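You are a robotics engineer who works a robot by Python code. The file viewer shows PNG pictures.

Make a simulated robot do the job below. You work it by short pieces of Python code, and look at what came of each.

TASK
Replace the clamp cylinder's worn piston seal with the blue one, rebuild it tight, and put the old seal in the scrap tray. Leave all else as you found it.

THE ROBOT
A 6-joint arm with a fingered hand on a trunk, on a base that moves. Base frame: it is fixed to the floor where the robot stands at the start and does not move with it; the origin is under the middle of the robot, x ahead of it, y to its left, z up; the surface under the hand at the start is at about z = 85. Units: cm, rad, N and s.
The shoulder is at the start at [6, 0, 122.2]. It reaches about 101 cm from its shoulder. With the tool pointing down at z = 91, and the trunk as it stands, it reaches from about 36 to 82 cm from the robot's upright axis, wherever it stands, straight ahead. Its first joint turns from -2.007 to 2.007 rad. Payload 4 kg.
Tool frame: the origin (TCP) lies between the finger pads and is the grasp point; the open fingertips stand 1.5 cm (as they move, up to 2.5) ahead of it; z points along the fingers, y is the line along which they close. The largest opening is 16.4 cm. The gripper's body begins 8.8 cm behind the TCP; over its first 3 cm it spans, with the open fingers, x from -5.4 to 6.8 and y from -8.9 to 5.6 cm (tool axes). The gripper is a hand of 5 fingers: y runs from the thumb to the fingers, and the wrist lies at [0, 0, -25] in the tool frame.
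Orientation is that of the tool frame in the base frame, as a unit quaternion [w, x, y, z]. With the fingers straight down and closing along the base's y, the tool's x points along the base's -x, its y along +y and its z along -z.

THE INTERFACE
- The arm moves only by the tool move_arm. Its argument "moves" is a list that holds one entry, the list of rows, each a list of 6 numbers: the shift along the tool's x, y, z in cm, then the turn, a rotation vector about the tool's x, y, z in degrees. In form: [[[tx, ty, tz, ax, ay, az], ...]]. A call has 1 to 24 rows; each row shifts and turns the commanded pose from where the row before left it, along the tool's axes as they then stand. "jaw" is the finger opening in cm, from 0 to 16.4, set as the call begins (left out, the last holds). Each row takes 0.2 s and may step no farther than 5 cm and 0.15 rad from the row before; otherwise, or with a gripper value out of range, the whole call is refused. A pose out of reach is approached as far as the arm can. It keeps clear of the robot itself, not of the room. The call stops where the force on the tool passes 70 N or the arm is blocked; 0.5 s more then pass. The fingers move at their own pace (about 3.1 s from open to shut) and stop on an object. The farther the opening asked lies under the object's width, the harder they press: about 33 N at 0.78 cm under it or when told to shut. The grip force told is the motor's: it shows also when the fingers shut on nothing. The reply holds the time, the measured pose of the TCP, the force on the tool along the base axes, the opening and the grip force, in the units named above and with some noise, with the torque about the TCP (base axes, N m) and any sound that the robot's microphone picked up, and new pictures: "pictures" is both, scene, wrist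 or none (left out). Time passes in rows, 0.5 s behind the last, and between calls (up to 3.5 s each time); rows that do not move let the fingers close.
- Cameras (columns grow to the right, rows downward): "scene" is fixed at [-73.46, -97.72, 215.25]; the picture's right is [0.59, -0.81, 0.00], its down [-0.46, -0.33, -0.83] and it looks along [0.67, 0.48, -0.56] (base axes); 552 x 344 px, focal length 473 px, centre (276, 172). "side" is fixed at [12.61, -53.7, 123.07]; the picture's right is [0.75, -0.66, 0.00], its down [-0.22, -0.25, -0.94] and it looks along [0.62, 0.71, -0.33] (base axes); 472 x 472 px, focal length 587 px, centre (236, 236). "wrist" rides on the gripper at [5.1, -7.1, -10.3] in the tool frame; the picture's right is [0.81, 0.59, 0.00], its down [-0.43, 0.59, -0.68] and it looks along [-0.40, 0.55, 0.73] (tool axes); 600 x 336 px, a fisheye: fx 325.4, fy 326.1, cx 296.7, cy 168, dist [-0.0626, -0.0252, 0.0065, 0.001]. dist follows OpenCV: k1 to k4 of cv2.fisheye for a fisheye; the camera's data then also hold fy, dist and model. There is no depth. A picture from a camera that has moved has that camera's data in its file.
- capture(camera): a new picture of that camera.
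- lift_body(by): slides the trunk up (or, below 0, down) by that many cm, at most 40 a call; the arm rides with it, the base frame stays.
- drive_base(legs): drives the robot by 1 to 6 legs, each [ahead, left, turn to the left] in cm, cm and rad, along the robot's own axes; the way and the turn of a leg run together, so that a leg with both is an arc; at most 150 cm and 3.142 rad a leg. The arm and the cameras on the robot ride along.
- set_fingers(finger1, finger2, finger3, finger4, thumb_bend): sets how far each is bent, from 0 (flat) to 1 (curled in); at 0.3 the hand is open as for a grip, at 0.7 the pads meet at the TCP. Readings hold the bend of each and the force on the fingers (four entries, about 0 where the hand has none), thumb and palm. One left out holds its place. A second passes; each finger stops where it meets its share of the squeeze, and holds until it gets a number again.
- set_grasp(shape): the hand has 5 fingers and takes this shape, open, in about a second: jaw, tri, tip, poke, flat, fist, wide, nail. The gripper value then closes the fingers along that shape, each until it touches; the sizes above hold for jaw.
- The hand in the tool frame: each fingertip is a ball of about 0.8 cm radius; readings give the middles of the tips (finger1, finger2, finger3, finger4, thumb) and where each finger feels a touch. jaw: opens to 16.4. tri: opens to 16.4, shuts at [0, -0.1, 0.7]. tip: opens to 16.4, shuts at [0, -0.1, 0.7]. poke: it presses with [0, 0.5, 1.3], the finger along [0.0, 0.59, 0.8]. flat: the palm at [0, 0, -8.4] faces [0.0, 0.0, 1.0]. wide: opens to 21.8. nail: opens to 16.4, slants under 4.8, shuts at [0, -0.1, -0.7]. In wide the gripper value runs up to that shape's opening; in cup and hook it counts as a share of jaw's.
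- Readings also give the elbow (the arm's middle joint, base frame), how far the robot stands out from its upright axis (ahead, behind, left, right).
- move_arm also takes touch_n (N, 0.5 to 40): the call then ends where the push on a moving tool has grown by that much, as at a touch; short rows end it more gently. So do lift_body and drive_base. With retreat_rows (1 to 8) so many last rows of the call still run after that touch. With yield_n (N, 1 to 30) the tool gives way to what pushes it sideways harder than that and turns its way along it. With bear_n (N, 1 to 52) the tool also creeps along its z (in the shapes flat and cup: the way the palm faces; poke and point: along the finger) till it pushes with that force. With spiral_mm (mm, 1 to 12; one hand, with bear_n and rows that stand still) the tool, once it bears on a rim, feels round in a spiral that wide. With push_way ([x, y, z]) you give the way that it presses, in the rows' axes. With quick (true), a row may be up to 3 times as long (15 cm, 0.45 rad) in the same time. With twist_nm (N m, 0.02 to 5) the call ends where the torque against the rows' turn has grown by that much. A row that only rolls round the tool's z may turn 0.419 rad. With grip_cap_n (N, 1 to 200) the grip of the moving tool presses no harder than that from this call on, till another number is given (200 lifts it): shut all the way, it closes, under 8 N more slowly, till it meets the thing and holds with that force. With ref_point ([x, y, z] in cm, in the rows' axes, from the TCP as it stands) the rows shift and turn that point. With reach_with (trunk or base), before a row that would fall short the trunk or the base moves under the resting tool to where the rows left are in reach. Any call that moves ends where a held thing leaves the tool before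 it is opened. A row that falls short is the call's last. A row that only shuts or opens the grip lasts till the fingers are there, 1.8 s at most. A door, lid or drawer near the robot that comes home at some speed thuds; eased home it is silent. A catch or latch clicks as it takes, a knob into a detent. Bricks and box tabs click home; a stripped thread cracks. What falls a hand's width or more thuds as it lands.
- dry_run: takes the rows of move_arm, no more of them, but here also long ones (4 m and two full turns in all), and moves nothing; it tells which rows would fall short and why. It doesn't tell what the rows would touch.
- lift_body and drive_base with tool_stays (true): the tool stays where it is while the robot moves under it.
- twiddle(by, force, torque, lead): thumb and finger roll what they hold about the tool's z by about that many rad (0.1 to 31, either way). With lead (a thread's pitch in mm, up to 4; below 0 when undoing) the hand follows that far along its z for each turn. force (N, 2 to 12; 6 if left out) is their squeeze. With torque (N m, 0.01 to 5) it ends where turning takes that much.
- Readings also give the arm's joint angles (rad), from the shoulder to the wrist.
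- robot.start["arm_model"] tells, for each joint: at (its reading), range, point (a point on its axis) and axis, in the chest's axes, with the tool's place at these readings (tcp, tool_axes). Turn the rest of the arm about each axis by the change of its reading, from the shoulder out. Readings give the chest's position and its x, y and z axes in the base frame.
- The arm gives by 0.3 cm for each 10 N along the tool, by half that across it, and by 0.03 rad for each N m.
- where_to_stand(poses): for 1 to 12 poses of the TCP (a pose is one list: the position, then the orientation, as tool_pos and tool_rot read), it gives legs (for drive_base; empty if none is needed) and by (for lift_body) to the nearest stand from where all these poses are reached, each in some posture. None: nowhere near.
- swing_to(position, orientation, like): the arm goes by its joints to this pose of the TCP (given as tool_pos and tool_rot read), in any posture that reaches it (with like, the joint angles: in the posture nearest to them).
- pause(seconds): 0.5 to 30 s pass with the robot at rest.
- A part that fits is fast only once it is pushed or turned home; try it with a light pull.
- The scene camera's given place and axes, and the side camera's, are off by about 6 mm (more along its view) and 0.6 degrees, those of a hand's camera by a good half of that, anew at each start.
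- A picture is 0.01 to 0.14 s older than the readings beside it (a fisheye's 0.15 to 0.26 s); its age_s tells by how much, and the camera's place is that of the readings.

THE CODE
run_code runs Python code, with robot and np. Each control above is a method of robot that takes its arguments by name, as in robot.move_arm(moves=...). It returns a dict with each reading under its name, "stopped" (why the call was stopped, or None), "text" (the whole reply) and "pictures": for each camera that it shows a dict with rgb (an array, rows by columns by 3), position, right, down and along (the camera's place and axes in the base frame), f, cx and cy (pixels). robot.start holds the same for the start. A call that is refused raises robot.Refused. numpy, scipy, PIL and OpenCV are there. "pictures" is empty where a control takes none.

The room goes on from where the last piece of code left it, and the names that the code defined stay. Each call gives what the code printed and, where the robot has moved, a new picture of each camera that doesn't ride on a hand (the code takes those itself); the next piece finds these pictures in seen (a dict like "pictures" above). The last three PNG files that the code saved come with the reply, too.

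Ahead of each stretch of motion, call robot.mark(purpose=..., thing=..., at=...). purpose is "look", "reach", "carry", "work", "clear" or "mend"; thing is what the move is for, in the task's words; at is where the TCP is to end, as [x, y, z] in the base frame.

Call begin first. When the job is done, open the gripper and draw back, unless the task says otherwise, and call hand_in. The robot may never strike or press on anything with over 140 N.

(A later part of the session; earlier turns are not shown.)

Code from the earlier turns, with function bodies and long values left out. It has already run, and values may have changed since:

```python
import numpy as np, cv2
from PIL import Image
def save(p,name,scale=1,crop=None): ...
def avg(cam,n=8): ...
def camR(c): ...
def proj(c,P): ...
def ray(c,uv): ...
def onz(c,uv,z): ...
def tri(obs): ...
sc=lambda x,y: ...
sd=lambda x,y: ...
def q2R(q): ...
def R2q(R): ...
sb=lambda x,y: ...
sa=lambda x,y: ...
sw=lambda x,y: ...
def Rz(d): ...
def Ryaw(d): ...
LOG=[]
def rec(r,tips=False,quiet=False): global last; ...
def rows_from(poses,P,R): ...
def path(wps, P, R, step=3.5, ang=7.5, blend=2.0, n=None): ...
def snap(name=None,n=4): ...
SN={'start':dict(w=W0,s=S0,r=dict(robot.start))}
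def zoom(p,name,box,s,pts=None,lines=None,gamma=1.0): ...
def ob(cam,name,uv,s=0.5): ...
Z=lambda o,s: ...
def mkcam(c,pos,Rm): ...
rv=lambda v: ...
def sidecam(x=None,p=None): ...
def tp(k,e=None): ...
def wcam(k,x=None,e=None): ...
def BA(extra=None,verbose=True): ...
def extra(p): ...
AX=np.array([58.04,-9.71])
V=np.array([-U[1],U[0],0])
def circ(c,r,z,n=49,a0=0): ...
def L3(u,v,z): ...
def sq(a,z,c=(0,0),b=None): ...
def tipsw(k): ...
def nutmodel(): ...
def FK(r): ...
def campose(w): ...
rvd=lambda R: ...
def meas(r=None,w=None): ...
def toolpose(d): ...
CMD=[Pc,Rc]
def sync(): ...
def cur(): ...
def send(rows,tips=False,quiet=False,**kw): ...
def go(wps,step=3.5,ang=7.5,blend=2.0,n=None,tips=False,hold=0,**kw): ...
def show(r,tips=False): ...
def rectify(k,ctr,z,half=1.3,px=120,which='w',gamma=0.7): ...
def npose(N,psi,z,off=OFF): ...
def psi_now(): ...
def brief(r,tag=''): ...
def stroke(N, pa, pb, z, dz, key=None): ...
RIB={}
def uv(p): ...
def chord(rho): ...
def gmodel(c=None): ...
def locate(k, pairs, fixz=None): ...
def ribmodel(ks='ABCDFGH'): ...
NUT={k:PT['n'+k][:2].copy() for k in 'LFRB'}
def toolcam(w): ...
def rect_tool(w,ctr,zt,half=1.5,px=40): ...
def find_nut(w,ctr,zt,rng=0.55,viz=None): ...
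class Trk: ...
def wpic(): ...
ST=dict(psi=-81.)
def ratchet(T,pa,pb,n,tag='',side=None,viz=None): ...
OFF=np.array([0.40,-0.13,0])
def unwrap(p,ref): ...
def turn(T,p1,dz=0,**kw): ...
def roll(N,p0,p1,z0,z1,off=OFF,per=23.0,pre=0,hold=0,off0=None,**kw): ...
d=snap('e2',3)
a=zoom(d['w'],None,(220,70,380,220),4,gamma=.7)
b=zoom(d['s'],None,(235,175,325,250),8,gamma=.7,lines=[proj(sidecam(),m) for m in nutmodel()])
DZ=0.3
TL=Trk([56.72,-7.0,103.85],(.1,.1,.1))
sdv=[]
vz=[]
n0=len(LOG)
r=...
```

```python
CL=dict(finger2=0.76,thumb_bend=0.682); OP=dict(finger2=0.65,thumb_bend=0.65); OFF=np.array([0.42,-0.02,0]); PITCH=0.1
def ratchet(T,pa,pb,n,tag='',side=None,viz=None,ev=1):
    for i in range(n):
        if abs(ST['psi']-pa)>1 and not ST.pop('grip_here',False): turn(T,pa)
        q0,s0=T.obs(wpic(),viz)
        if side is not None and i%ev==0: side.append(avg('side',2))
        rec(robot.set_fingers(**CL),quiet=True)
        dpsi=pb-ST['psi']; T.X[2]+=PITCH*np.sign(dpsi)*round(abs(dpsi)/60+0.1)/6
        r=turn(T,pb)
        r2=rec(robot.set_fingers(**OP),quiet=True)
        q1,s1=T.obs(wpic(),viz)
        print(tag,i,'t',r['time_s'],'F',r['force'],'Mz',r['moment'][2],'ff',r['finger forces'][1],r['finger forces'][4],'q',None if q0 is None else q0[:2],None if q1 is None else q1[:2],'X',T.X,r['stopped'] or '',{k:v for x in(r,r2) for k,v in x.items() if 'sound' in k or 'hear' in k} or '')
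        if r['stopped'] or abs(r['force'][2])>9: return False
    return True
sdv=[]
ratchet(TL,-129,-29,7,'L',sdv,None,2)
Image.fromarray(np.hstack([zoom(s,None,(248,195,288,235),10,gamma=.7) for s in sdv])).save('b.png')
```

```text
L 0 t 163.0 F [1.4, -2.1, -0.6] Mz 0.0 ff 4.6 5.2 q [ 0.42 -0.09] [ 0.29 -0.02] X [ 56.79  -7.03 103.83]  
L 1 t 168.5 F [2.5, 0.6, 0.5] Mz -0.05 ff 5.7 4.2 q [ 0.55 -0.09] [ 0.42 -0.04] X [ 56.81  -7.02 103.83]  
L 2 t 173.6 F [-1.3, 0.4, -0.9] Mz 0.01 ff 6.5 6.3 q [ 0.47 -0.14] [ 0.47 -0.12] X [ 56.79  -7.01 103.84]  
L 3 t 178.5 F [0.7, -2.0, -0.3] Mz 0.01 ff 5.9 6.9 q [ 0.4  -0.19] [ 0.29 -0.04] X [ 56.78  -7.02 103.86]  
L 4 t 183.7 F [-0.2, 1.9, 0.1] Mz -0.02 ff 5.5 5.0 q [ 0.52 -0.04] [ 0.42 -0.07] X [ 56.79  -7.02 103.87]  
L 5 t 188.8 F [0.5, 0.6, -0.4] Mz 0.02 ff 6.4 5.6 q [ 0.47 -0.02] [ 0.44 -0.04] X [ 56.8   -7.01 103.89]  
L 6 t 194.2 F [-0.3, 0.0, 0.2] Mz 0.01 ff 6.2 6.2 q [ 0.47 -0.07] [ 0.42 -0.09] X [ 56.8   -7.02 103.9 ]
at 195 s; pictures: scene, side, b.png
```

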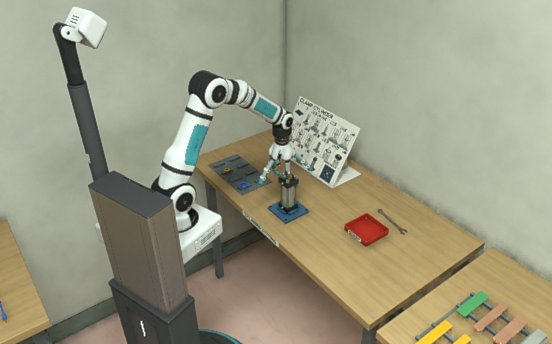

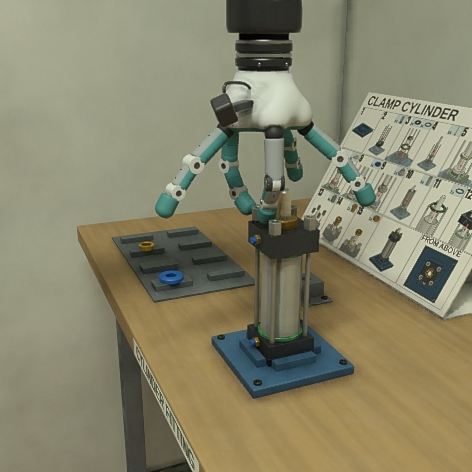

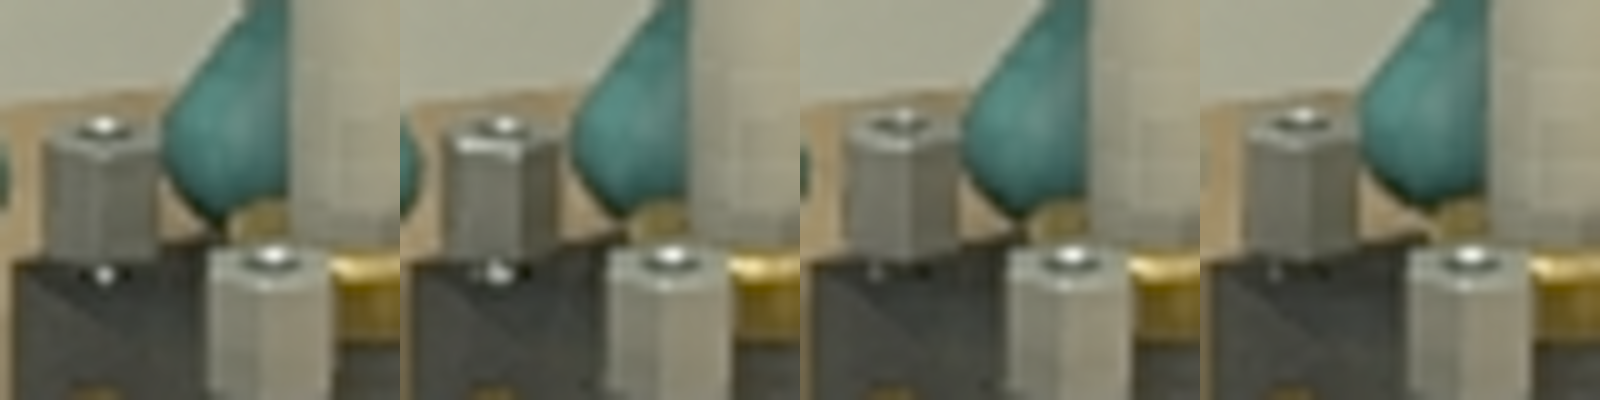

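```python
def rb(w,T,half=1.3):
    P,R=cur(); e=R.T@(T.X-P); im=rect_tool(w,e,e[2],half,100); return (255*(np.clip(im,0,255)/255)**.7).astype(np.uint8)
rowsI=[]
for i in range(2):
    ims=[]; turn(TL,-131); w=wpic(); TL.obs(w); ims.append(rb(w,TL))
    r=rec(robot.set_fingers(**CL),quiet=True); ims.append(rb(wpic(),TL)); print(r['fingertips'][1],r['fingertips'][4],r.get('touch'))
    TL.X[2]+=0.02; r=turn(TL,-27); ims.append(rb(wpic(),TL)); print(r['fingertips'][1],r['fingertips'][4],r.get('touch'),r['moment'])
    rec(robot.set_fingers(**OP),quiet=True); w=wpic(); TL.obs(w); ims.append(rb(w,TL)); rowsI.append(np.hstack(ims))
Image.fromarray(np.vstack(rowsI)).save('a.png')
```

```text
[0.71, 1.07, 0.61] [-0.01, -1.19, 0.46] [None, [0.7, 0.7, 0.45], None, None, [0.1, -0.62, 0.46]]
[0.67, 1.0, 0.5] [0.07, -1.04, 0.38] [None, [0.48, 0.59, 0.51], None, None, [0.09, -0.63, 0.39]] [-0.02, 0.01, 0.01]
[0.72, 1.3, 0.53] [-0.01, -1.12, 0.61] [None, [0.66, 0.58, 0.6], None, None, [0.12, -0.62, 0.6]]
[0.72, 1.3, 0.53] [0.01, -1.09, 0.49] [None, [0.62, 0.71, 0.61], None, None, [0.07, -0.63, 0.58]] [0.01, -0.01, 0.02]
at 206 s; pictures: scene, side, a.png
```

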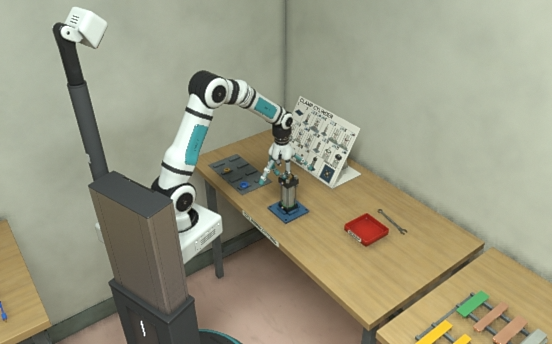

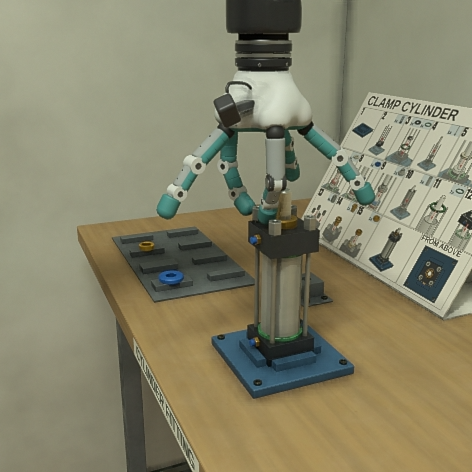

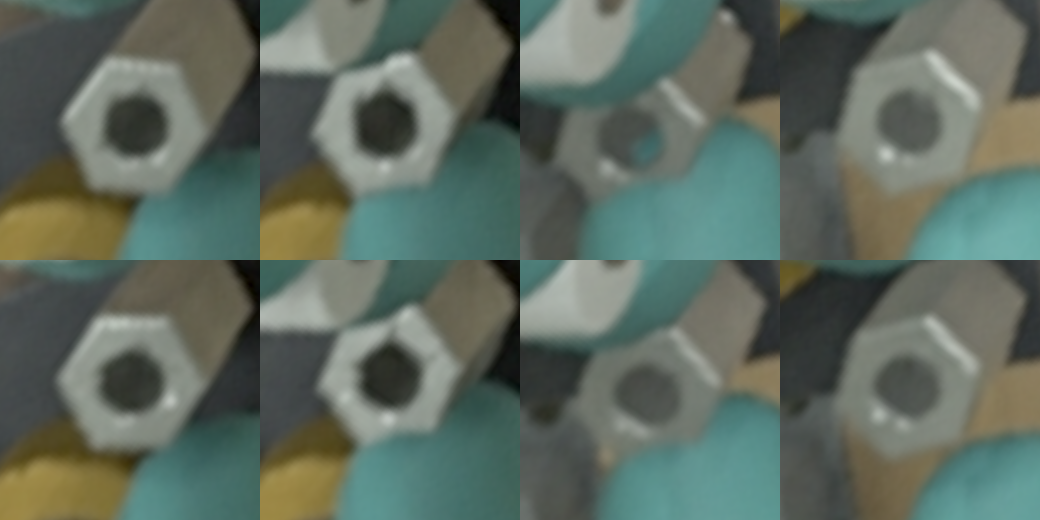

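```python
import time; t0=time.time()
turn(TL,-131); TL.obs(wpic()); s0=avg('side',3)
rec(robot.set_fingers(**CL),quiet=True); TL.X[2]+=0.02; r=turn(TL,-27,hold=2); show(r)
print('wall',time.time()-t0)
w0=wpic(); r=send([[0,0,-0.25,0,0,0],[0]*6,[0]*6,[0]*6]); w1=wpic()
Image.fromarray(np.hstack([zoom(w,None,(250,70,370,200),4,gamma=.7) for w in(w0,w1)]+[zoom(s0,None,(248,195,288,235),13,gamma=.7)])).save('a.png')
```

```text
t 209.8 P [ 57.24  -7.3  104.14] rv [ -0.23  -0.35 -26.82] F [2.4, 0.7, -0.5] M [0.02, -0.01, 0.01] w 9.94 g 7.7 ff [0.0, 8.3, 0.1, 0.0, 7.1, 0.0] STOP: None
   extra {'mean force': [2.49, 0.57, 0.05], 'touch': [None, [0.46, 0.65, 0.51], None, None, [0.2, -0.61, 0.49]]}
wall 16.290594577789307
t 210.7 P [ 57.25  -7.29 104.52] rv [ -0.12  -0.35 -27.18] F [0.7, -0.1, 0.4] M [0.02, -0.02, 0.03] w 9.94 g 7.6 ff [0.0, 8.2, 0.0, 0.0, 7.4, 0.1] STOP: None
   extra {'mean force': [1.02, 0.8, -0.06], 'touch': [None, [0.46, 0.63, 0.49], None, None, [0.23, -0.58, 0.51]]}
at 211 s; pictures: scene, side, a.png
```

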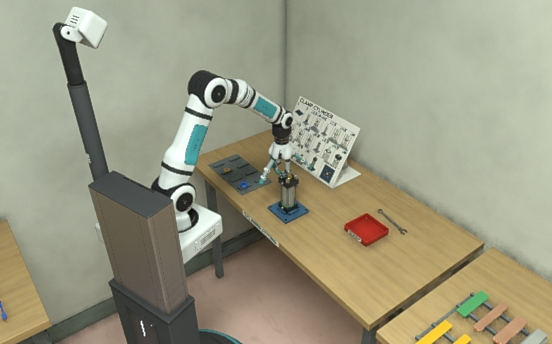

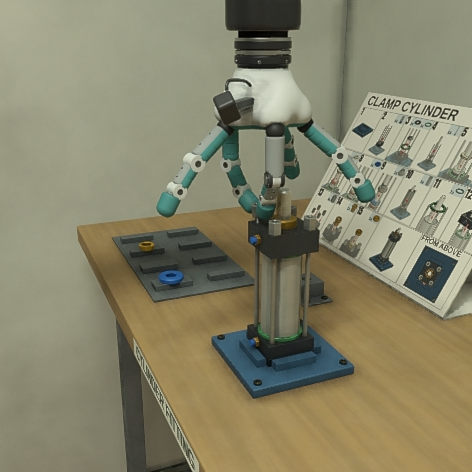

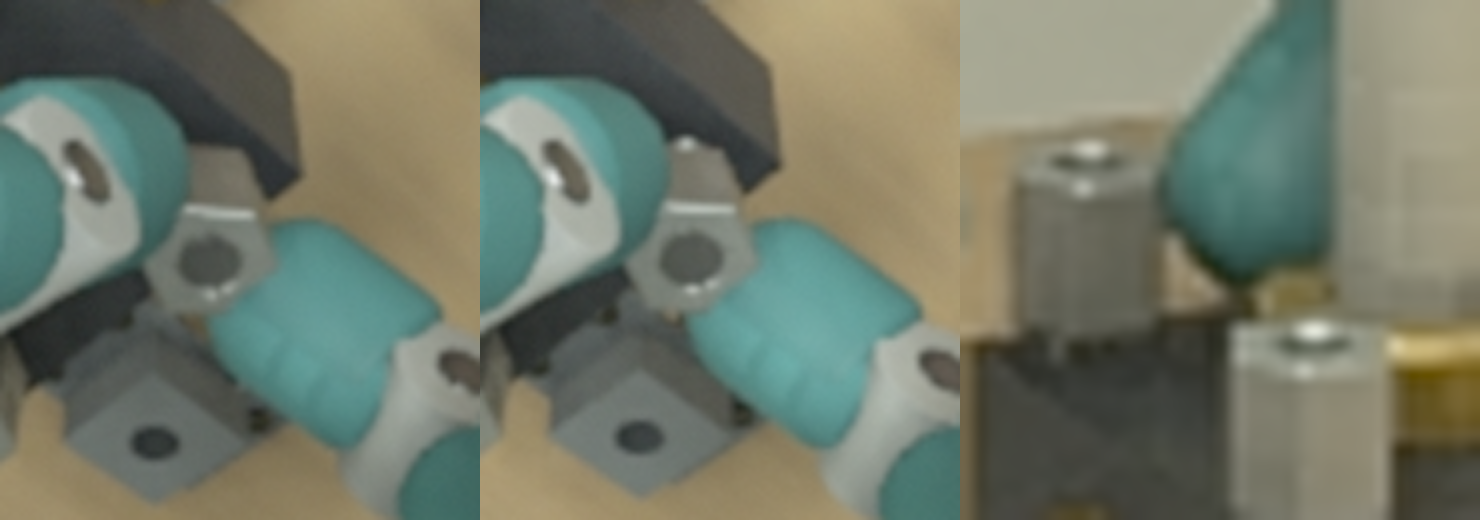

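```python
SLOT={'L':L3(1.2,24.85,0)[:2],'R':L3(4.8,24.85,0)[:2],'F':L3(1.2,32.25,0)[:2],'B':L3(4.8,32.25,0)[:2]}; PARK={}
def run(poses,**kw):
    P,R=cur(); rows=rows_from(poses,P,R)
    while rows:
        r=send(rows[:24],**kw); rows=rows[24:]
        if r['stopped']: break
    return r
P,R=cur(); Pn,Rn=npose(SLOT['L'],-27,89.0,OFF)
robot.mark(purpose='carry',thing='left tie-rod nut',at=[float(Pn[0]),float(Pn[1]),88.3])
poses=path([(P+[0,0,1.3],None)],P,R,step=0.5,n=3)
poses+=path([(P+[0.2,1,3.5],None),(P+[4,10,2.5],None),(Pn+[0,0,4],Rn),(Pn,Rn)],*poses[-1],step=3.0,blend=2.5)
run(poses,tips=True)
d=snap('n0',3); print(CMD[0],tp('n0')[0])
RIB['E']=L3(3.0,24.83,86.4)
a=zoom(d['w'],None,(170,40,430,240),3,gamma=.7,lines=[proj(wcam('n0'),m) for m in ribmodel('EFAB')]); b=zoom(d['s'],None,(175,225,255,300),8,gamma=.7)
Image.fromarray(np.hstack([a,b])).save('a.png')
```

```text
t 214.3 P [67.22 13.4  89.05] rv [ -0.12  -0.23 -27.18] F [0.1, -0.6, 0.0] M [0.0, -0.02, -0.04] w 9.93 g 7.8 ff [0.0, 7.8, 0.1, 0.1, 7.9, 0.0] STOP: None
   tips [[11.11, -3.58, -1.03], [0.68, 1.07, 0.57], [-6.66, 9.16, -0.84], [-11.02, -3.52, -0.97], [-0.01, -1.17, 0.58]] bend [0.06, 0.69, 0.1, 0.1, 0.67] j [-0.215, 0.941, 0.0, 1.41, -0.005, 0.785, -0.878]
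   extra {'touch': [None, [0.51, 0.56, 0.56], None, None, [0.21, -0.71, 0.54]]}
[67.24 13.38 89.  ] [67.12 13.46 89.  ]
at 214 s; pictures: scene, side, a.png
```

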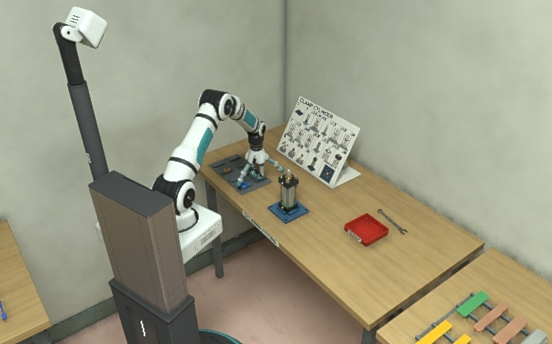

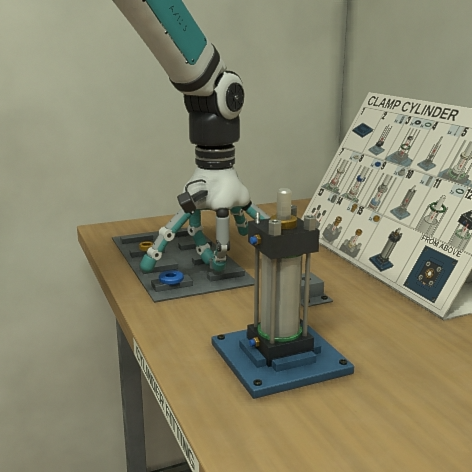

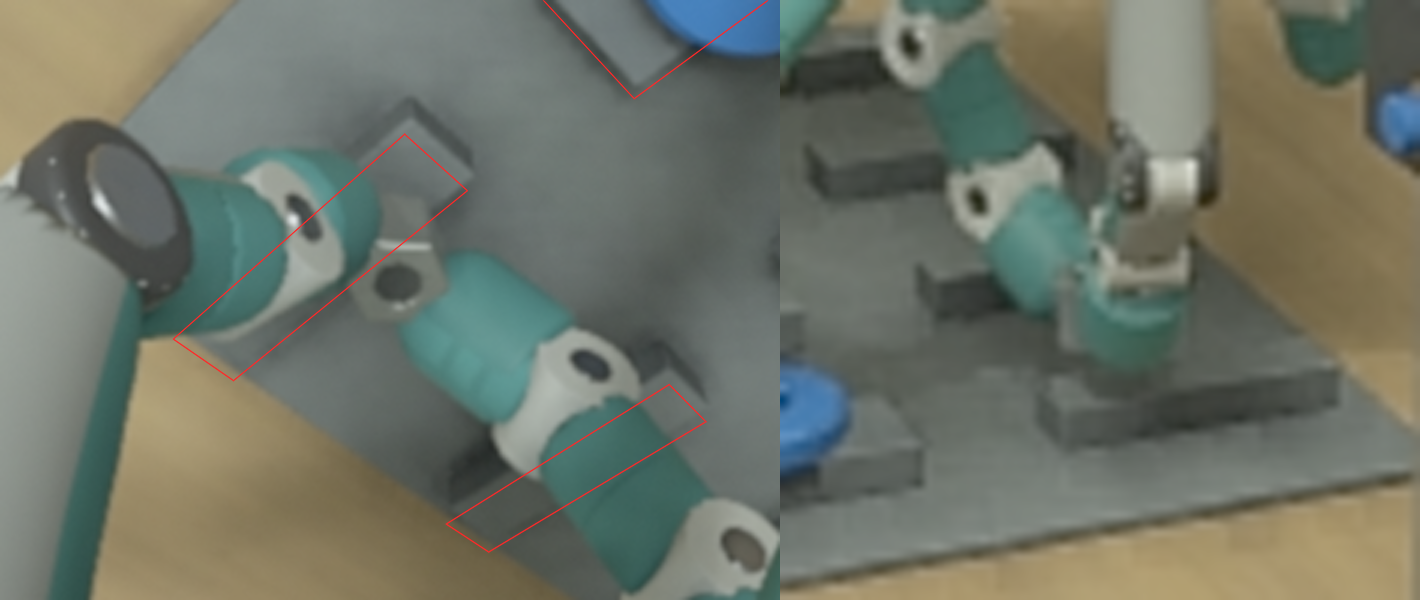

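```python
go([(CMD[0]-0.12*V+[0.05,0,-0.45],None)],n=1)
r=send([[0,0,0.12,0,0,0]]*9,touch_n=2.0)
robot.mark(purpose='clear',thing='left tie-rod nut',at=[67.2,13.3,92])
rec(robot.set_fingers(**OP),quiet=True)
w=wpic(); vz=[]; q=find_nut(w,OFF,0.25,viz=vz); print(q)
PARK['L']=dict(P=meas(w=w)[0],psi=-27,q=q[0]); print(PARK)
b=zoom(avg('side',2),None,(175,235,255,295),4,gamma=.7)
Image.fromarray(np.hstack([vz[0],b])).save('a.png')
```

```text
t 214.9 P [67.37 13.18 88.51] rv [ -0.12  -0.46 -27.18] F [0.5, -0.5, 0.1] M [-0.01, -0.01, 0.0] w 9.93 g 8.2 ff [0.0, 7.9, 0.1, 0.0, 7.8, 0.1] STOP: None
   extra {'touch': [None, [0.48, 0.62, 0.55], None, None, [0.19, -0.61, 0.59]]}
t 217.1 P [67.34 13.33 87.84] rv [ -0.12  -0.46 -27.18] F [0.0, -0.8, 0.3] M [-0.02, 0.03, -0.01] w 9.93 g 7.8 ff [0.0, 7.8, 0.1, 0.1, 8.2, 0.1] STOP: stopped in row 9: the force on the tool changed by as much as was asked; the commanded pose now lies on the row's line, as far along as the tool got
   extra {'touch': [None, [0.52, 0.64, 0.45], None, None, [0.16, -0.73, 0.61]], 'stopped in row 9': "the force on the tool changed by as much as was asked; the commanded pose now lies on the row's line, as far along as the tool got"}
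(array([ 0.5 , -0.27,  0.25]), 9, 6.799999999999999, 3.9999999999999982)
{'L': {'P': array([67.28, 13.42, 87.86]), 'psi': -27, 'q': array([ 0.5 , -0.27,  0.25])}}
at 218 s; pictures: scene, side, a.png
```

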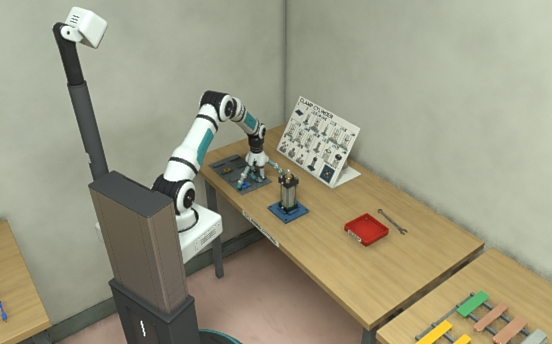

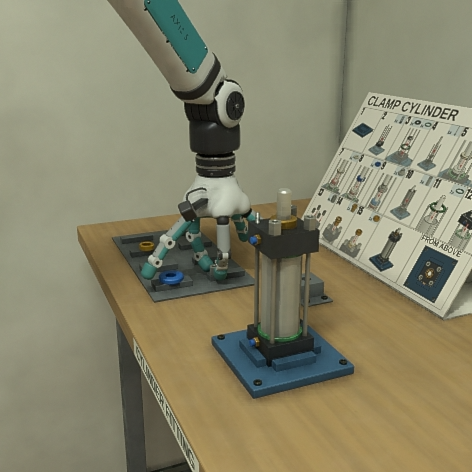

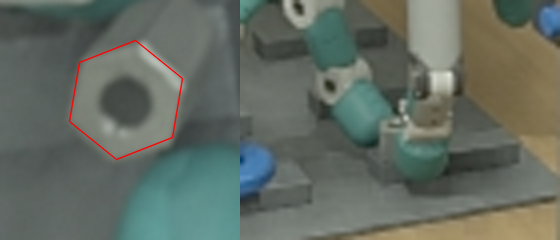

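```python
OP=dict(finger2=0.652,thumb_bend=0.66)
NAME={'L':'left tie-rod nut','B':'back tie-rod nut','F':'front tie-rod nut','R':'right tie-rod nut'}
def to_nut(k,psi,ztop=103.6,via=None,viz=None):
    P,R=cur(); Pn,Rn=npose(NUT[k],psi,ztop+3.2,OFF); out=np.r_[NUT[k]-AX,0]/3
    robot.mark(purpose='reach',thing=NAME[k],at=[float(Pn[0]),float(Pn[1]),ztop+0.3])
    p0=ST['psi']; mid=(Pn+P)/2; mid[2]=106
    go([(P+[0,0,4],None),(mid,Ryaw(p0+(psi-p0)*.55)),(Pn+out*0.5+[0,0,2.3],Rn),(Pn,Rn)],step=3.2,ang=7.8,blend=2.5,quiet=True); ST['psi']=psi
    w=wpic(); dz=(meas(w=w)[0]-CMD[0]); T=Trk(np.r_[NUT[k],ztop]-dz*[.5,.5,.7],(.2,.2,.08)); print('hover',dz,T.obs(w,viz),T.X)
    return T
ST['psi']=-27.; vz=[]
TB=to_nut('B',-135,viz=vz)
Pn,Rn=npose(TB.X[:2],-135,TB.X[2]+0.36,OFF); DZ=0.36
go([(Pn+[0,0,1.5],Rn),(Pn,Rn)],step=0.8,blend=.3,tips=True); print(TB.obs(wpic(),vz),TB.X)
robot.mark(purpose='work',thing=NAME['B'],at=[float(x) for x in Pn])
r=turn(TB,-219); show(r); print(TB.obs(wpic(),vz),TB.X)
rec(robot.set_fingers(**CL),True); vz.append(cv2.resize(rb(wpic(),TB),(240,240)))
r=turn(TB,-123,twist_nm=0.08); show(r,True); vz.append(cv2.resize(rb(wpic(),TB),(240,240)))
Image.fromarray(np.hstack(vz)).save('a.png')
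```

```text
hover [ 0.32 -0.34 -0.11] (array([ 0.65, -0.55,  3.12]), 6.723025259782284) [ 60.55  -7.93 103.65]
t 224.0 P [ 60.3   -8.41 103.79] rv [  -0.      0.44 -134.72] F [2.4, -1.4, -0.2] M [-0.03, -0.01, -0.01] w 9.85 g 1.3 ff [0.0, 2.5, 0.0, 0.0, 0.1, 0.0] STOP: None
   tips [[11.11, -3.58, -1.03], [1.14, 1.5, 0.66], [-6.66, 9.16, -0.84], [-11.02, -3.52, -0.97], [-0.03, -1.8, 0.59]] bend [0.06, 0.65, 0.1, 0.1, 0.65] j [0.159, 0.515, 0.0, 1.726, 0.007, 0.901, 0.62]
   extra {'touch': [None, [0.78, 0.85, 0.61], None, None, None]}
(array([0.57, 0.05, 0.36]), 6.326819796047746) [ 60.62  -7.91 103.65]
t 225.2 P [ 60.54  -8.07 103.75] rv [  0.     0.   140.74] F [1.2, 0.1, 0.6] M [0.02, 0.0, 0.03] w 9.85 g 1.2 ff [0.0, 2.6, 0.1, 0.1, 0.0, 0.0] STOP: None
   extra {'touch': [None, [0.43, 1.93, 0.76], None, None, None]}
(array([0.37, 0.06, 0.36]), 6.721657356081433) [ 60.6   -7.91 103.67]
t 226.7 P [ 60.5   -8.11 103.71] rv [ -0.15   0.   141.21] F [1.3, -2.6, -0.1] M [-0.03, 0.0, 0.0] w 9.95 g 4.0 ff [0.0, 6.0, 0.0, 0.0, 3.2, 0.0] STOP: None
   tips [[11.11, -3.58, -1.03], [0.8, 1.08, 0.51], [-6.66, 9.16, -0.84], [-11.02, -3.52, -0.97], [0.0, -1.16, 0.57]] bend [0.06, 0.67, 0.1, 0.1, 0.68] j [0.148, 0.513, 0.0, 1.73, 0.002, 0.897, 2.101]
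   extra {'mean force': [0.62, -1.24, 0.26], 'touch': [None, [0.62, 0.75, 0.59], None, None, [0.2, -0.61, 0.61]]}
t 228.4 P [ 60.57  -8.6  103.81] rv [   0.28    0.43 -127.79] F [0.6, -2.7, 0.6] M [-0.02, -0.02, 0.01] w 9.95 g 1.7 ff [0.1, 3.5, 0.1, 0.0, 0.7, 0.1] STOP: stopped in row 5: the held thing left the tool; the commanded pose is now the measured one
   tips [[11.11, -3.58, -1.03], [-0.09, 0.77, 0.12], [-6.66, 9.16, -0.84], [-11.02, -3.52, -0.97], [-0.02, -1.31, 0.83]] bend [0.06, 0.72, 0.1, 0.1, 0.68] j [0.161, 0.518, 0.0, 1.721, 0.01, 0.902, 0.492]
   extra {'touch': [None, [0.17, 0.64, 0.89], None, None, [-0.57, -1.34, 0.78]], 'stopped in row 5': 'the held thing left the tool; the commanded pose is now the measured one'}
at 228 s; pictures: scene, side, a.png
```

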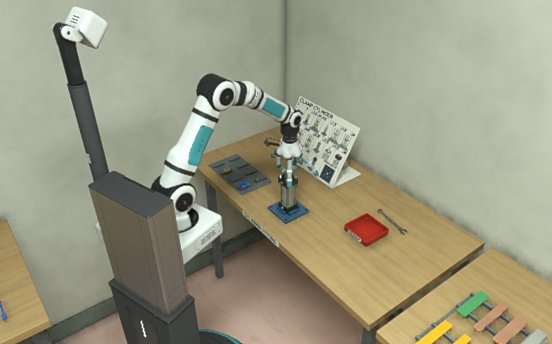

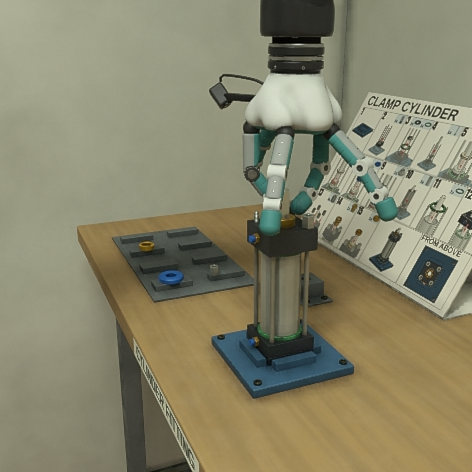

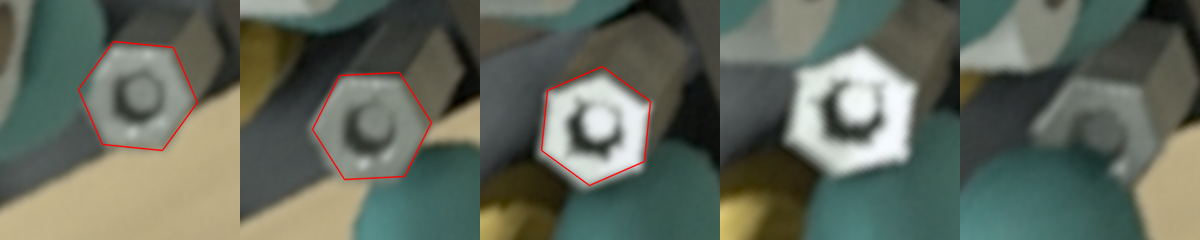

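```python
robot.mark(purpose='mend',thing=NAME['B'],at=[60.7,-8.35,103.8])
rec(robot.set_fingers(finger2=0.63,thumb_bend=0.64),True)
Z3=np.zeros(3)
go([(np.r_[NUT['B'],104.6],Ryaw(-135))],n=3,hold=6,jaw=2.7,tips=True); ST['psi']=-135.
d=snap('B1',3); vz=[]
TB=Trk(np.r_[NUT['B'],103.6]-(tp('B1')[0]-CMD[0])*[.5,.5,1],(.2,.2,.06)); print(tp('B1')[0],CMD[0],TB.obs(d['w'],vz),TB.X)
a=zoom(d['w'],None,(190,50,410,240),3,gamma=.7,lines=[proj(wcam('B1'),m) for m in nutmodel()]); b=zoom(d['s'],None,(235,165,330,260),6,gamma=.7,lines=[proj(sidecam(),m) for m in nutmodel()])
Image.fromarray(np.hstack([a,b])).save('a.png')
```

```text
t 229.7 P [ 60.5   -8.45 103.73] rv [   0.14    0.85 -128.05] F [-0.2, -0.1, 0.2] M [0.02, 0.02, 0.0] w 9.81 g 0.1 ff [0.0, 0.0, 0.0, 0.0, 0.0, 0.0] STOP: None
   tips [[11.11, -3.58, -1.03], [1.21, 1.75, 0.4], [-6.66, 9.16, -0.84], [-11.02, -3.52, -0.97], [-0.01, -2.11, 0.68]] bend [0.06, 0.64, 0.1, 0.1, 0.64] j [0.159, 0.52, 0.0, 1.721, 0.012, 0.904, 0.497]
   extra {'mean force': [0.11, -1.0, 0.58]}
t 232.0 P [ 60.61  -8.24 104.54] rv [  -0.15    0.15 -134.97] F [1.0, 0.3, -1.1] M [0.02, 0.04, 0.03] w 2.98 g 0.1 ff [0.1, 0.0, 0.0, 0.1, 0.1, 0.0] STOP: None
   tips [[11.32, -3.73, -1.15], [1.25, 1.68, 0.62], [-1.41, 2.22, 0.62], [-11.31, -3.64, -1.06], [0.05, -2.02, 0.62]] bend [0.0, 0.64, 0.61, 0.0, 0.63] j [0.152, 0.508, 0.0, 1.714, 0.002, 0.922, 0.632]
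   extra {'mean force': [0.22, 0.02, -0.02]}
[ 60.63  -8.25 104.53] [ 60.74  -8.37 104.6 ] (array([0.27, 0.14, 0.93]), 6.491415280947776) [ 60.99  -8.32 103.66]
at 232 s; pictures: scene, side, a.png
```

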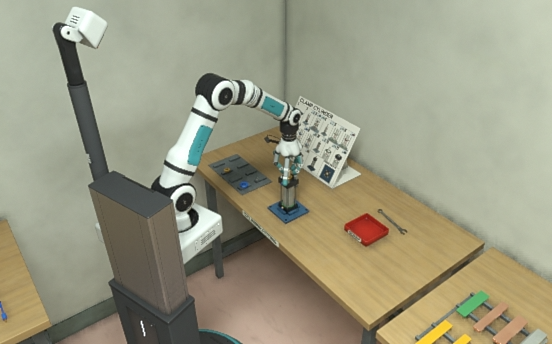

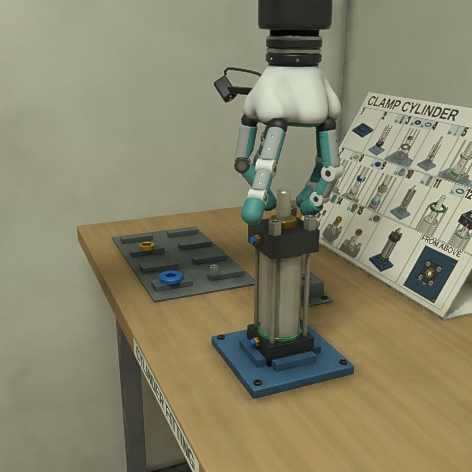

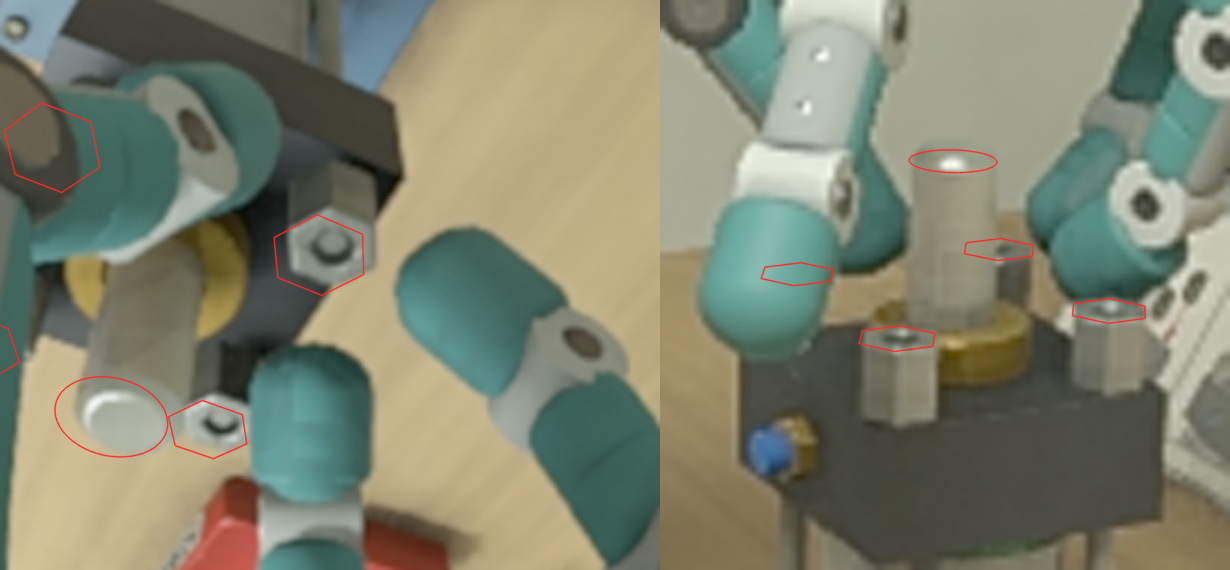

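```python
def turn3(T,p1,dz=0.17,**kw):
    r=roll(T.X[:2],ST['psi'],p1,0,T.X[2]+dz,off=Z3,per=kw.pop('per',23.9),**kw); ST['psi']=unwrap(psi_now(),p1)
    if r['stopped']: T.C+=np.diag([.1,.1,.08])**2
    return r
robot.mark(purpose='work',thing=NAME['B'],at=[60.75,-8.35,103.8])
TB.X[:2]=[60.93,-8.33]; vz=[]
turn3(TB,-157,per=8); print(TB.obs(wpic(),vz),TB.X)
r=send([[0]*6,[0]*6],jaw=0,grip_cap_n=14,tips=True); vz.append(cv2.resize(rb(wpic(),TB),(240,240)))
r=turn3(TB,-113,per=5,twist_nm=0.1,tips=True); vz.append(cv2.resize(rb(wpic(),TB),(240,240))); print(ST)
Image.fromarray(np.hstack(vz)).save('a.png')
```

```text
t 233.1 P [ 60.73  -8.25 103.82] rv [  -0.      0.16 -157.04] F [0.6, 0.6, 1.3] M [-0.05, 0.01, -0.02] w 2.75 g 0.1 ff [0.1, 0.0, 1.9, 0.0, 0.1, 0.0] STOP: None
   extra {'touch': [None, None, [-2.06, 2.65, 0.38], None, None]}
(array([ 0.18, -0.02,  0.17]), 6.710167065199425) [ 61.    -8.3  103.65]
t 234.6 P [ 60.76  -8.3  103.62] rv [  -0.      0.16 -157.16] F [-1.8, -3.0, -0.5] M [-0.01, -0.02, -0.03] w 0.33 g 9.6 ff [0.1, 3.9, 3.6, 0.0, 5.3, 0.1] STOP: None
   tips [[10.8, -3.51, -0.59], [0.59, 1.04, 0.65], [-0.51, 0.67, 0.68], [-10.75, -3.49, -0.63], [0.01, -0.7, 0.63]] bend [0.1, 0.68, 0.7, 0.1, 0.7] j [0.152, 0.525, 0.0, 1.71, 0.003, 0.908, 1.016]
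   extra {'mean force': [-0.12, -0.53, 0.93], 'touch': [None, [0.5, 0.64, 0.67], [-0.3, 0.42, 0.71], None, [0.15, -0.46, 0.6]]}
t 237.2 P [ 60.99  -8.42 104.12] rv [   0.41   -0.27 -113.51] F [-2.0, -0.6, -1.2] M [-0.03, 0.04, -0.04] w 0.23 g 14.0 ff [0.0, 7.3, 0.0, 0.0, 16.1, 0.0] STOP: stopped in row 9: the torque grew by the amount asked; the commanded pose is now the measured one
   tips [[8.93, -2.93, 0.46], [0.16, 0.99, 0.47], [-0.5, 0.25, 0.41], [-10.0, -3.37, 0.01], [-0.04, -0.54, 0.66]] bend [0.27, 0.7, 0.72, 0.16, 0.71] j [0.154, 0.52, 0.0, 1.707, 0.003, 0.906, 0.253]
   extra {'touch': [None, [0.28, 0.56, 0.62], None, None, [0.02, -0.47, 0.64]], 'stopped in row 9': 'the torque grew by the amount asked; the commanded pose is now the measured one'}
{'psi': np.float64(-113.48312871526639)}
at 237 s; pictures: scene, side, a.png
```

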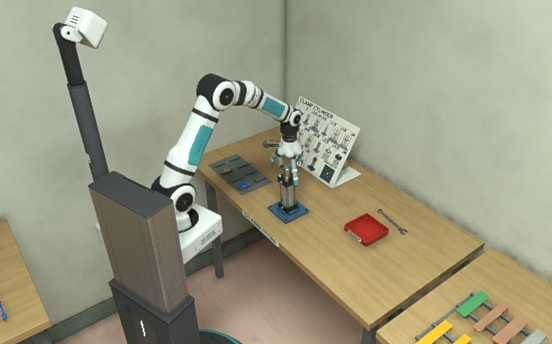

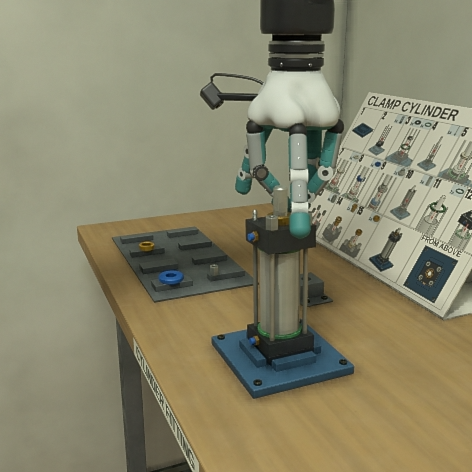

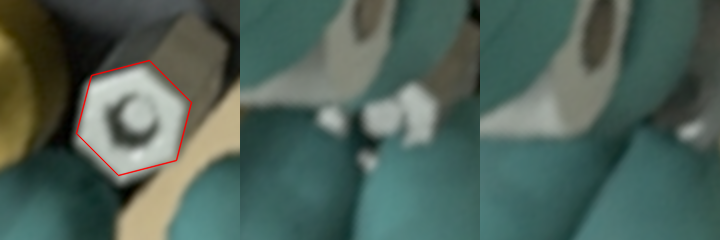

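```python
TB.X=np.array([60.85,-8.33,103.65])
P,R=cur(); r=send([[0]*6]+rows_from([npose(TB.X[:2],-121,103.95,Z3),npose(TB.X[:2],-128,103.95,Z3)],P,R),jaw=2.6,tips=True); ST['psi']=-128.
d=snap('B2',3); vz=[]; print(TB.obs(d['w'],vz),TB.X)
def based(k,ctr,z): return rectify(k,ctr,z,1.3,100)
b=zoom(d['s'],None,(235,175,330,260),3,gamma=.7,lines=[proj(sidecam(),m) for m in nutmodel()])
Image.fromarray(np.hstack([based('B1',NUT['B'],103.6),based('B2',NUT['B'],103.6),cv2.resize(b,(290,260))])).save('a.png')
```

```text
t 239.5 P [ 60.95  -8.28 103.96] rv [  -0.14   -0.14 -128.05] F [0.0, -0.6, 0.4] M [0.02, 0.01, 0.01] w 2.73 g 0.1 ff [0.0, 0.1, 0.0, 0.0, 0.0, 0.0] STOP: None
   tips [[11.12, -3.71, -1.12], [1.27, 1.71, 0.67], [-1.29, 1.69, 0.75], [-10.88, -3.56, -0.75], [0.04, -2.12, 0.61]] bend [0.0, 0.64, 0.63, 0.06, 0.63] j [0.15, 0.524, 0.0, 1.709, -0.003, 0.909, 0.515]
(array([ 0.08, -0.12,  0.3 ]), 6.760010229770872) [ 60.83  -8.27 103.63]
at 240 s; pictures: scene, side, a.png
```

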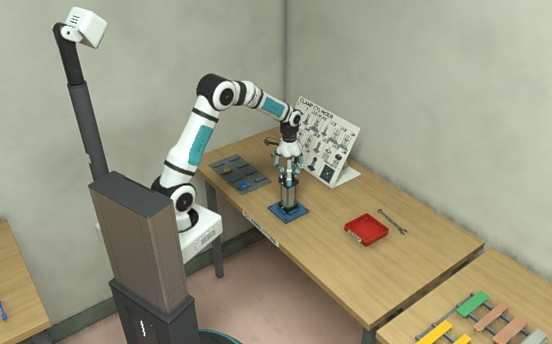

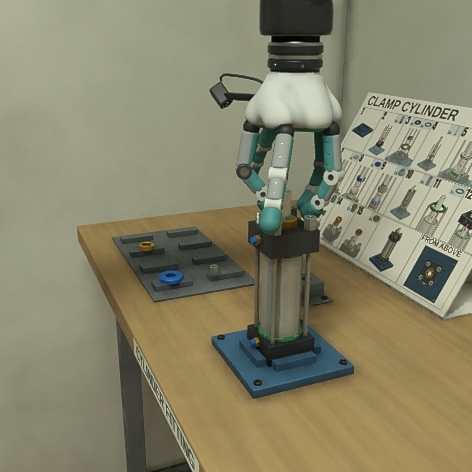

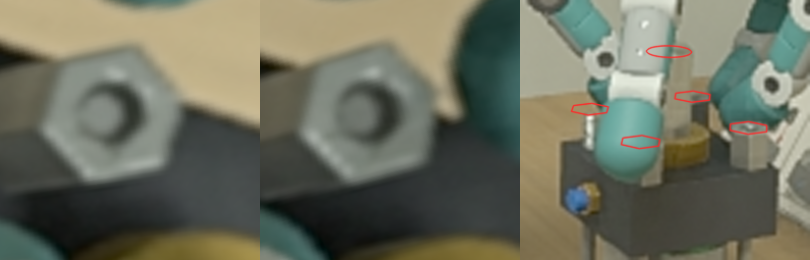

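```python
turn3(TB,-149,dz=0.17,quiet=True); print(TB.obs(wpic()),TB.X)
r=rec(robot.twiddle(by=-0.55,force=12),True); sync(); ST['psi']=unwrap(psi_now(),-120); print(CMD[0],ST)
P,R=cur(); r=send([[0]*6]+rows_from([npose(TB.X[:2],ST['psi']-6,103.95,Z3),npose(TB.X[:2],ST['psi']-12,103.95,Z3)],P,R),jaw=2.6); ST['psi']-=12
d=snap('B3',3); print(TB.obs(d['w']),TB.X)
b=zoom(d['s'],None,(235,175,330,260),3,gamma=.7,lines=[proj(sidecam(),m) for m in nutmodel()])
Image.fromarray(np.hstack([based('B2',NUT['B'],103.6),based('B3',NUT['B'],103.6),cv2.resize(b,(290,260))])).save('a.png')
```

```text
(array([ 0.13, -0.05,  0.17]), 6.472497290971276) [ 60.86  -8.25 103.61]
t 247.1 P [ 60.8  -8.4 103.9] rv [  -0.     -0.41 -117.74] F [0.3, 0.2, -0.2] M [-0.03, 0.03, -0.02] w 1.88 g 0.0 ff [0.0, 0.0, 0.1, 0.0, 0.0, 0.0] STOP: None
   tips [[11.26, -3.7, -1.11], [1.05, 1.39, 0.64], [-1.17, 1.36, 0.57], [-11.19, -3.68, -1.09], [0.05, -1.7, 0.49]] bend [0.0, 0.65, 0.66, 0.0, 0.65] j [0.15, 0.524, 0.0, 1.71, -0.003, 0.904, 0.335]
   extra {'mean force': [-0.12, 0.28, 0.03], 'fingers rolled': -0.559, 'strokes': 1}
[ 60.88  -8.23 103.86] {'psi': np.float64(-117.69302489510275)}
t 248.5 P [ 60.81  -8.33 103.93] rv [  -0.29    0.14 -129.18] F [-0.3, 0.1, -0.4] M [-0.01, 0.01, 0.0] w 2.52 g 0.1 ff [0.0, 0.1, 0.0, 0.1, 0.0, 0.0] STOP: None
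(array([ 0.  , -0.07,  0.34]), 6.766993382291863) [ 60.84  -8.24 103.6 ]
at 249 s; pictures: scene, side, a.png
```

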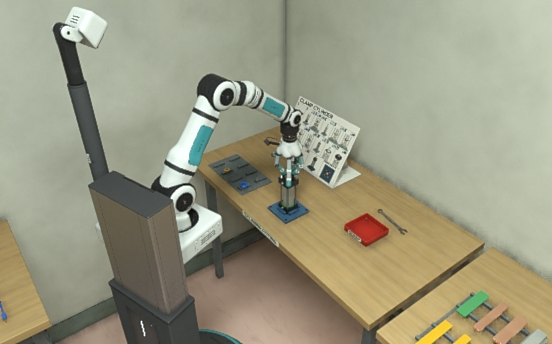

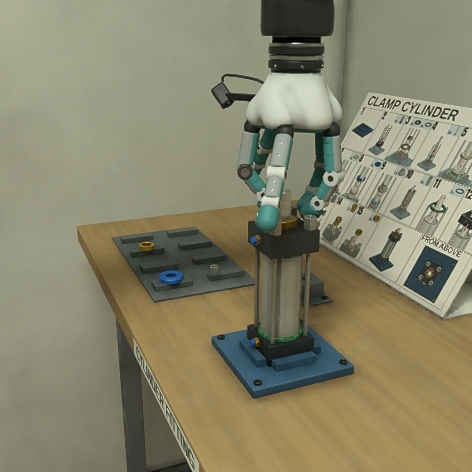

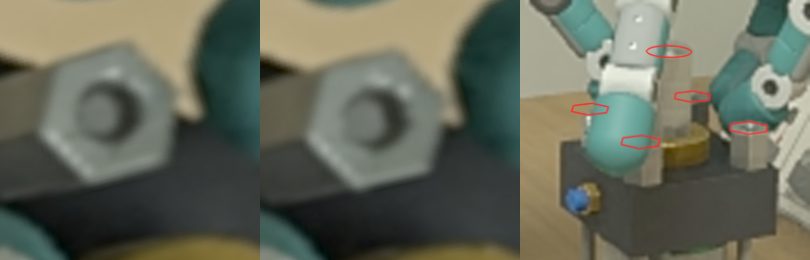

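```python
turn3(TB,-155,dz=0.2,quiet=True,jaw=2.3); print(TB.obs(wpic()),TB.X)
r=send([[0]*6,[0]*6],jaw=0,grip_cap_n=14,tips=True)
r=turn3(TB,-103,dz=0.2,per=18,tips=True,hold=2)
P,R=cur(); r=send([[0]*6]+rows_from([npose(TB.X[:2],ST['psi']-8,103.95,Z3),npose(TB.X[:2],ST['psi']-16,103.95,Z3),npose(TB.X[:2],ST['psi']-24,103.95,Z3)],P,R),jaw=2.6); ST['psi']-=24
d=snap('B4',3); print(TB.obs(d['w']),TB.X)
b=zoom(d['s'],None,(235,175,330,260),3,gamma=.7,lines=[proj(sidecam(),m) for m in nutmodel()])
Image.fromarray(np.hstack([based('B3',NUT['B'],103.6),based('B4',NUT['B'],103.6),cv2.resize(b,(290,260))])).save('a.png')
```

```text
(array([ 0.1, -0.1,  0.2]), 6.7225159380582) [ 60.85  -8.22 103.58]
t 251.1 P [ 60.88  -8.35 103.86] rv [  -0.48    0.16 -154.71] F [-0.7, -0.7, 0.3] M [-0.02, -0.02, 0.01] w 0.96 g 9.4 ff [0.0, 6.8, 4.9, 0.0, 9.0, 0.0] STOP: None
   tips [[9.57, -3.12, 0.27], [0.81, 1.11, 0.72], [-0.74, 0.96, 0.65], [-9.83, -3.25, 0.11], [-0.05, -1.19, 0.54]] bend [0.19, 0.67, 0.68, 0.19, 0.68] j [0.152, 0.529, 0.0, 1.703, 0.0, 0.915, 0.977]
   extra {'mean force': [-0.23, -0.82, 0.39], 'touch': [None, [0.46, 0.63, 0.68], [-0.37, 0.63, 0.58], None, [0.2, -0.67, 0.56]]}
t 252.7 P [ 60.83  -8.29 103.75] rv [  -0.26    0.13 -102.91] F [-1.7, -1.5, 0.4] M [0.0, 0.0, -0.07] w 0.95 g 13.8 ff [0.0, 10.2, 10.0, 0.0, 13.6, 0.1] STOP: None
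   tips [[9.78, -3.19, 0.07], [0.74, 1.17, 0.69], [-1.03, 0.83, 0.6], [-8.97, -2.86, 0.53], [-0.04, -1.09, 0.63]] bend [0.18, 0.67, 0.68, 0.26, 0.68] j [0.152, 0.529, 0.0, 1.705, -0.002, 0.911, 0.073]
   extra {'mean force': [-1.11, -1.87, 0.01], 'touch': [None, [0.41, 0.64, 0.7], [-0.44, 0.53, 0.55], None, [0.05, -0.72, 0.56]]}
t 254.8 P [ 60.74  -8.31 103.96] rv [   0.14    0.28 -126.77] F [-0.3, 0.0, -0.3] M [0.01, -0.01, 0.04] w 2.5 g 0.1 ff [0.0, 0.0, 0.0, 0.1, 0.0, 0.0] STOP: None
(array([0.03, 0.05, 0.37]), 6.709802708507802) [ 60.86  -8.21 103.59]
at 255 s; pictures: scene, side, a.png
```

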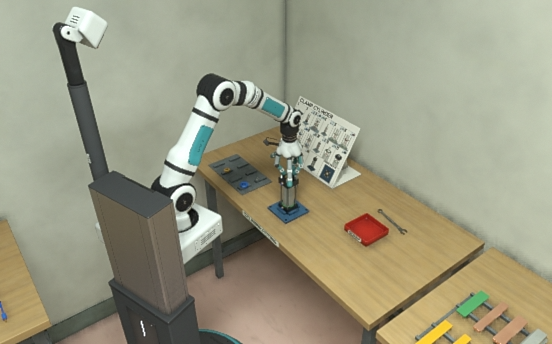

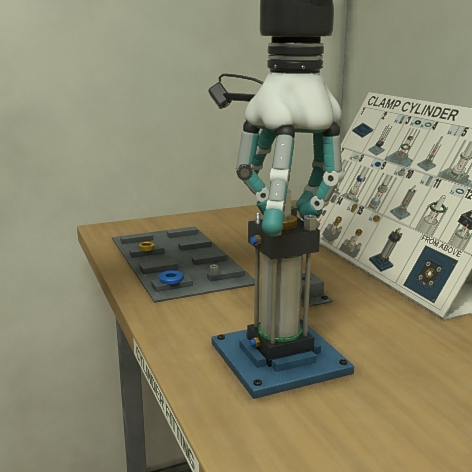

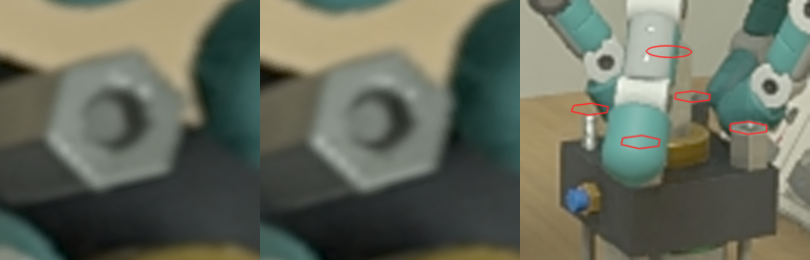

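```python
def crack(T,pa,pb,cap,dz=0.15,back=24,per=12,**kw):
    if abs(ST['psi']-pa)>1: turn3(T,pa,dz=dz,quiet=True,jaw=2.3)
    print(T.obs(wpic()),T.X)
    r=send([[0]*6]*3,jaw=0,grip_cap_n=cap,tips=True)
    r=turn3(T,pb,dz=dz,per=per,tips=True,hold=2,**kw)
    sg=np.sign(pb-pa); P,R=cur()
    r=send([[0]*6]+rows_from([npose(T.X[:2],ST['psi']-sg*back*f,T.X[2]+0.35,Z3) for f in(1/3,2/3,1)],P,R),jaw=2.6,quiet=True); ST['psi']-=sg*back
crack(TB,-153,-113,28,back=14)
d=snap('B5',3); print(TB.obs(d['w']),TB.X)
b=zoom(d['s'],None,(235,175,330,260),3,gamma=.7,lines=[proj(sidecam(),m) for m in nutmodel()])
Image.fromarray(np.hstack([based('B4',NUT['B'],103.6),based('B5',NUT['B'],103.6),cv2.resize(b,(290,260))])).save('a.png')
```

```text
(array([0.03, 0.08, 0.15]), 6.6840739028068334) [ 60.88  -8.23 103.59]
t 257.8 P [ 60.83  -8.25 104.15] rv [  -0.     -0.   -152.93] F [1.3, -0.4, 5.2] M [-0.05, -0.09, 0.0] w 0.23 g 28.0 ff [0.0, 0.1, 0.1, 0.1, 0.0, 0.1] STOP: None
   tips [[10.52, -3.36, -0.42], [0.47, 0.47, 0.59], [0.04, -0.04, 0.14], [-10.5, -3.37, -0.4], [0.03, -0.49, 0.45]] bend [0.13, 0.71, 0.74, 0.13, 0.69] j [0.15, 0.524, 0.0, 1.705, 0.002, 0.911, 0.946]
   extra {'mean force': [-0.4, -1.2, 3.21]}
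t 259.6 P [ 60.83  -8.34 103.9 ] rv [  -0.68   -0.14 -112.84] F [-1.3, -3.7, 5.4] M [-0.2, 0.07, -0.13] w 0.0 g 28.2 ff [0.0, 0.0, 0.0, 0.0, 7.4, 0.0] STOP: None
   tips [[9.64, -3.3, 0.16], [-0.39, 0.93, 0.6], [1.58, -1.27, -0.62], [-9.69, -3.23, 0.04], [0.0, 0.64, -0.14]] bend [0.2, 0.71, 0.81, 0.19, 0.74] j [0.15, 0.527, 0.0, 1.703, -0.005, 0.915, 0.253]
   extra {'mean force': [-1.28, -3.16, 4.15], 'touch': [None, None, None, None, [-0.47, -1.92, -2.28]]}
(array([-0.17,  0.08,  0.35]), 6.125993292362098) [ 60.86  -8.26 103.59]
at 263 s; pictures: scene, side, a.png
```

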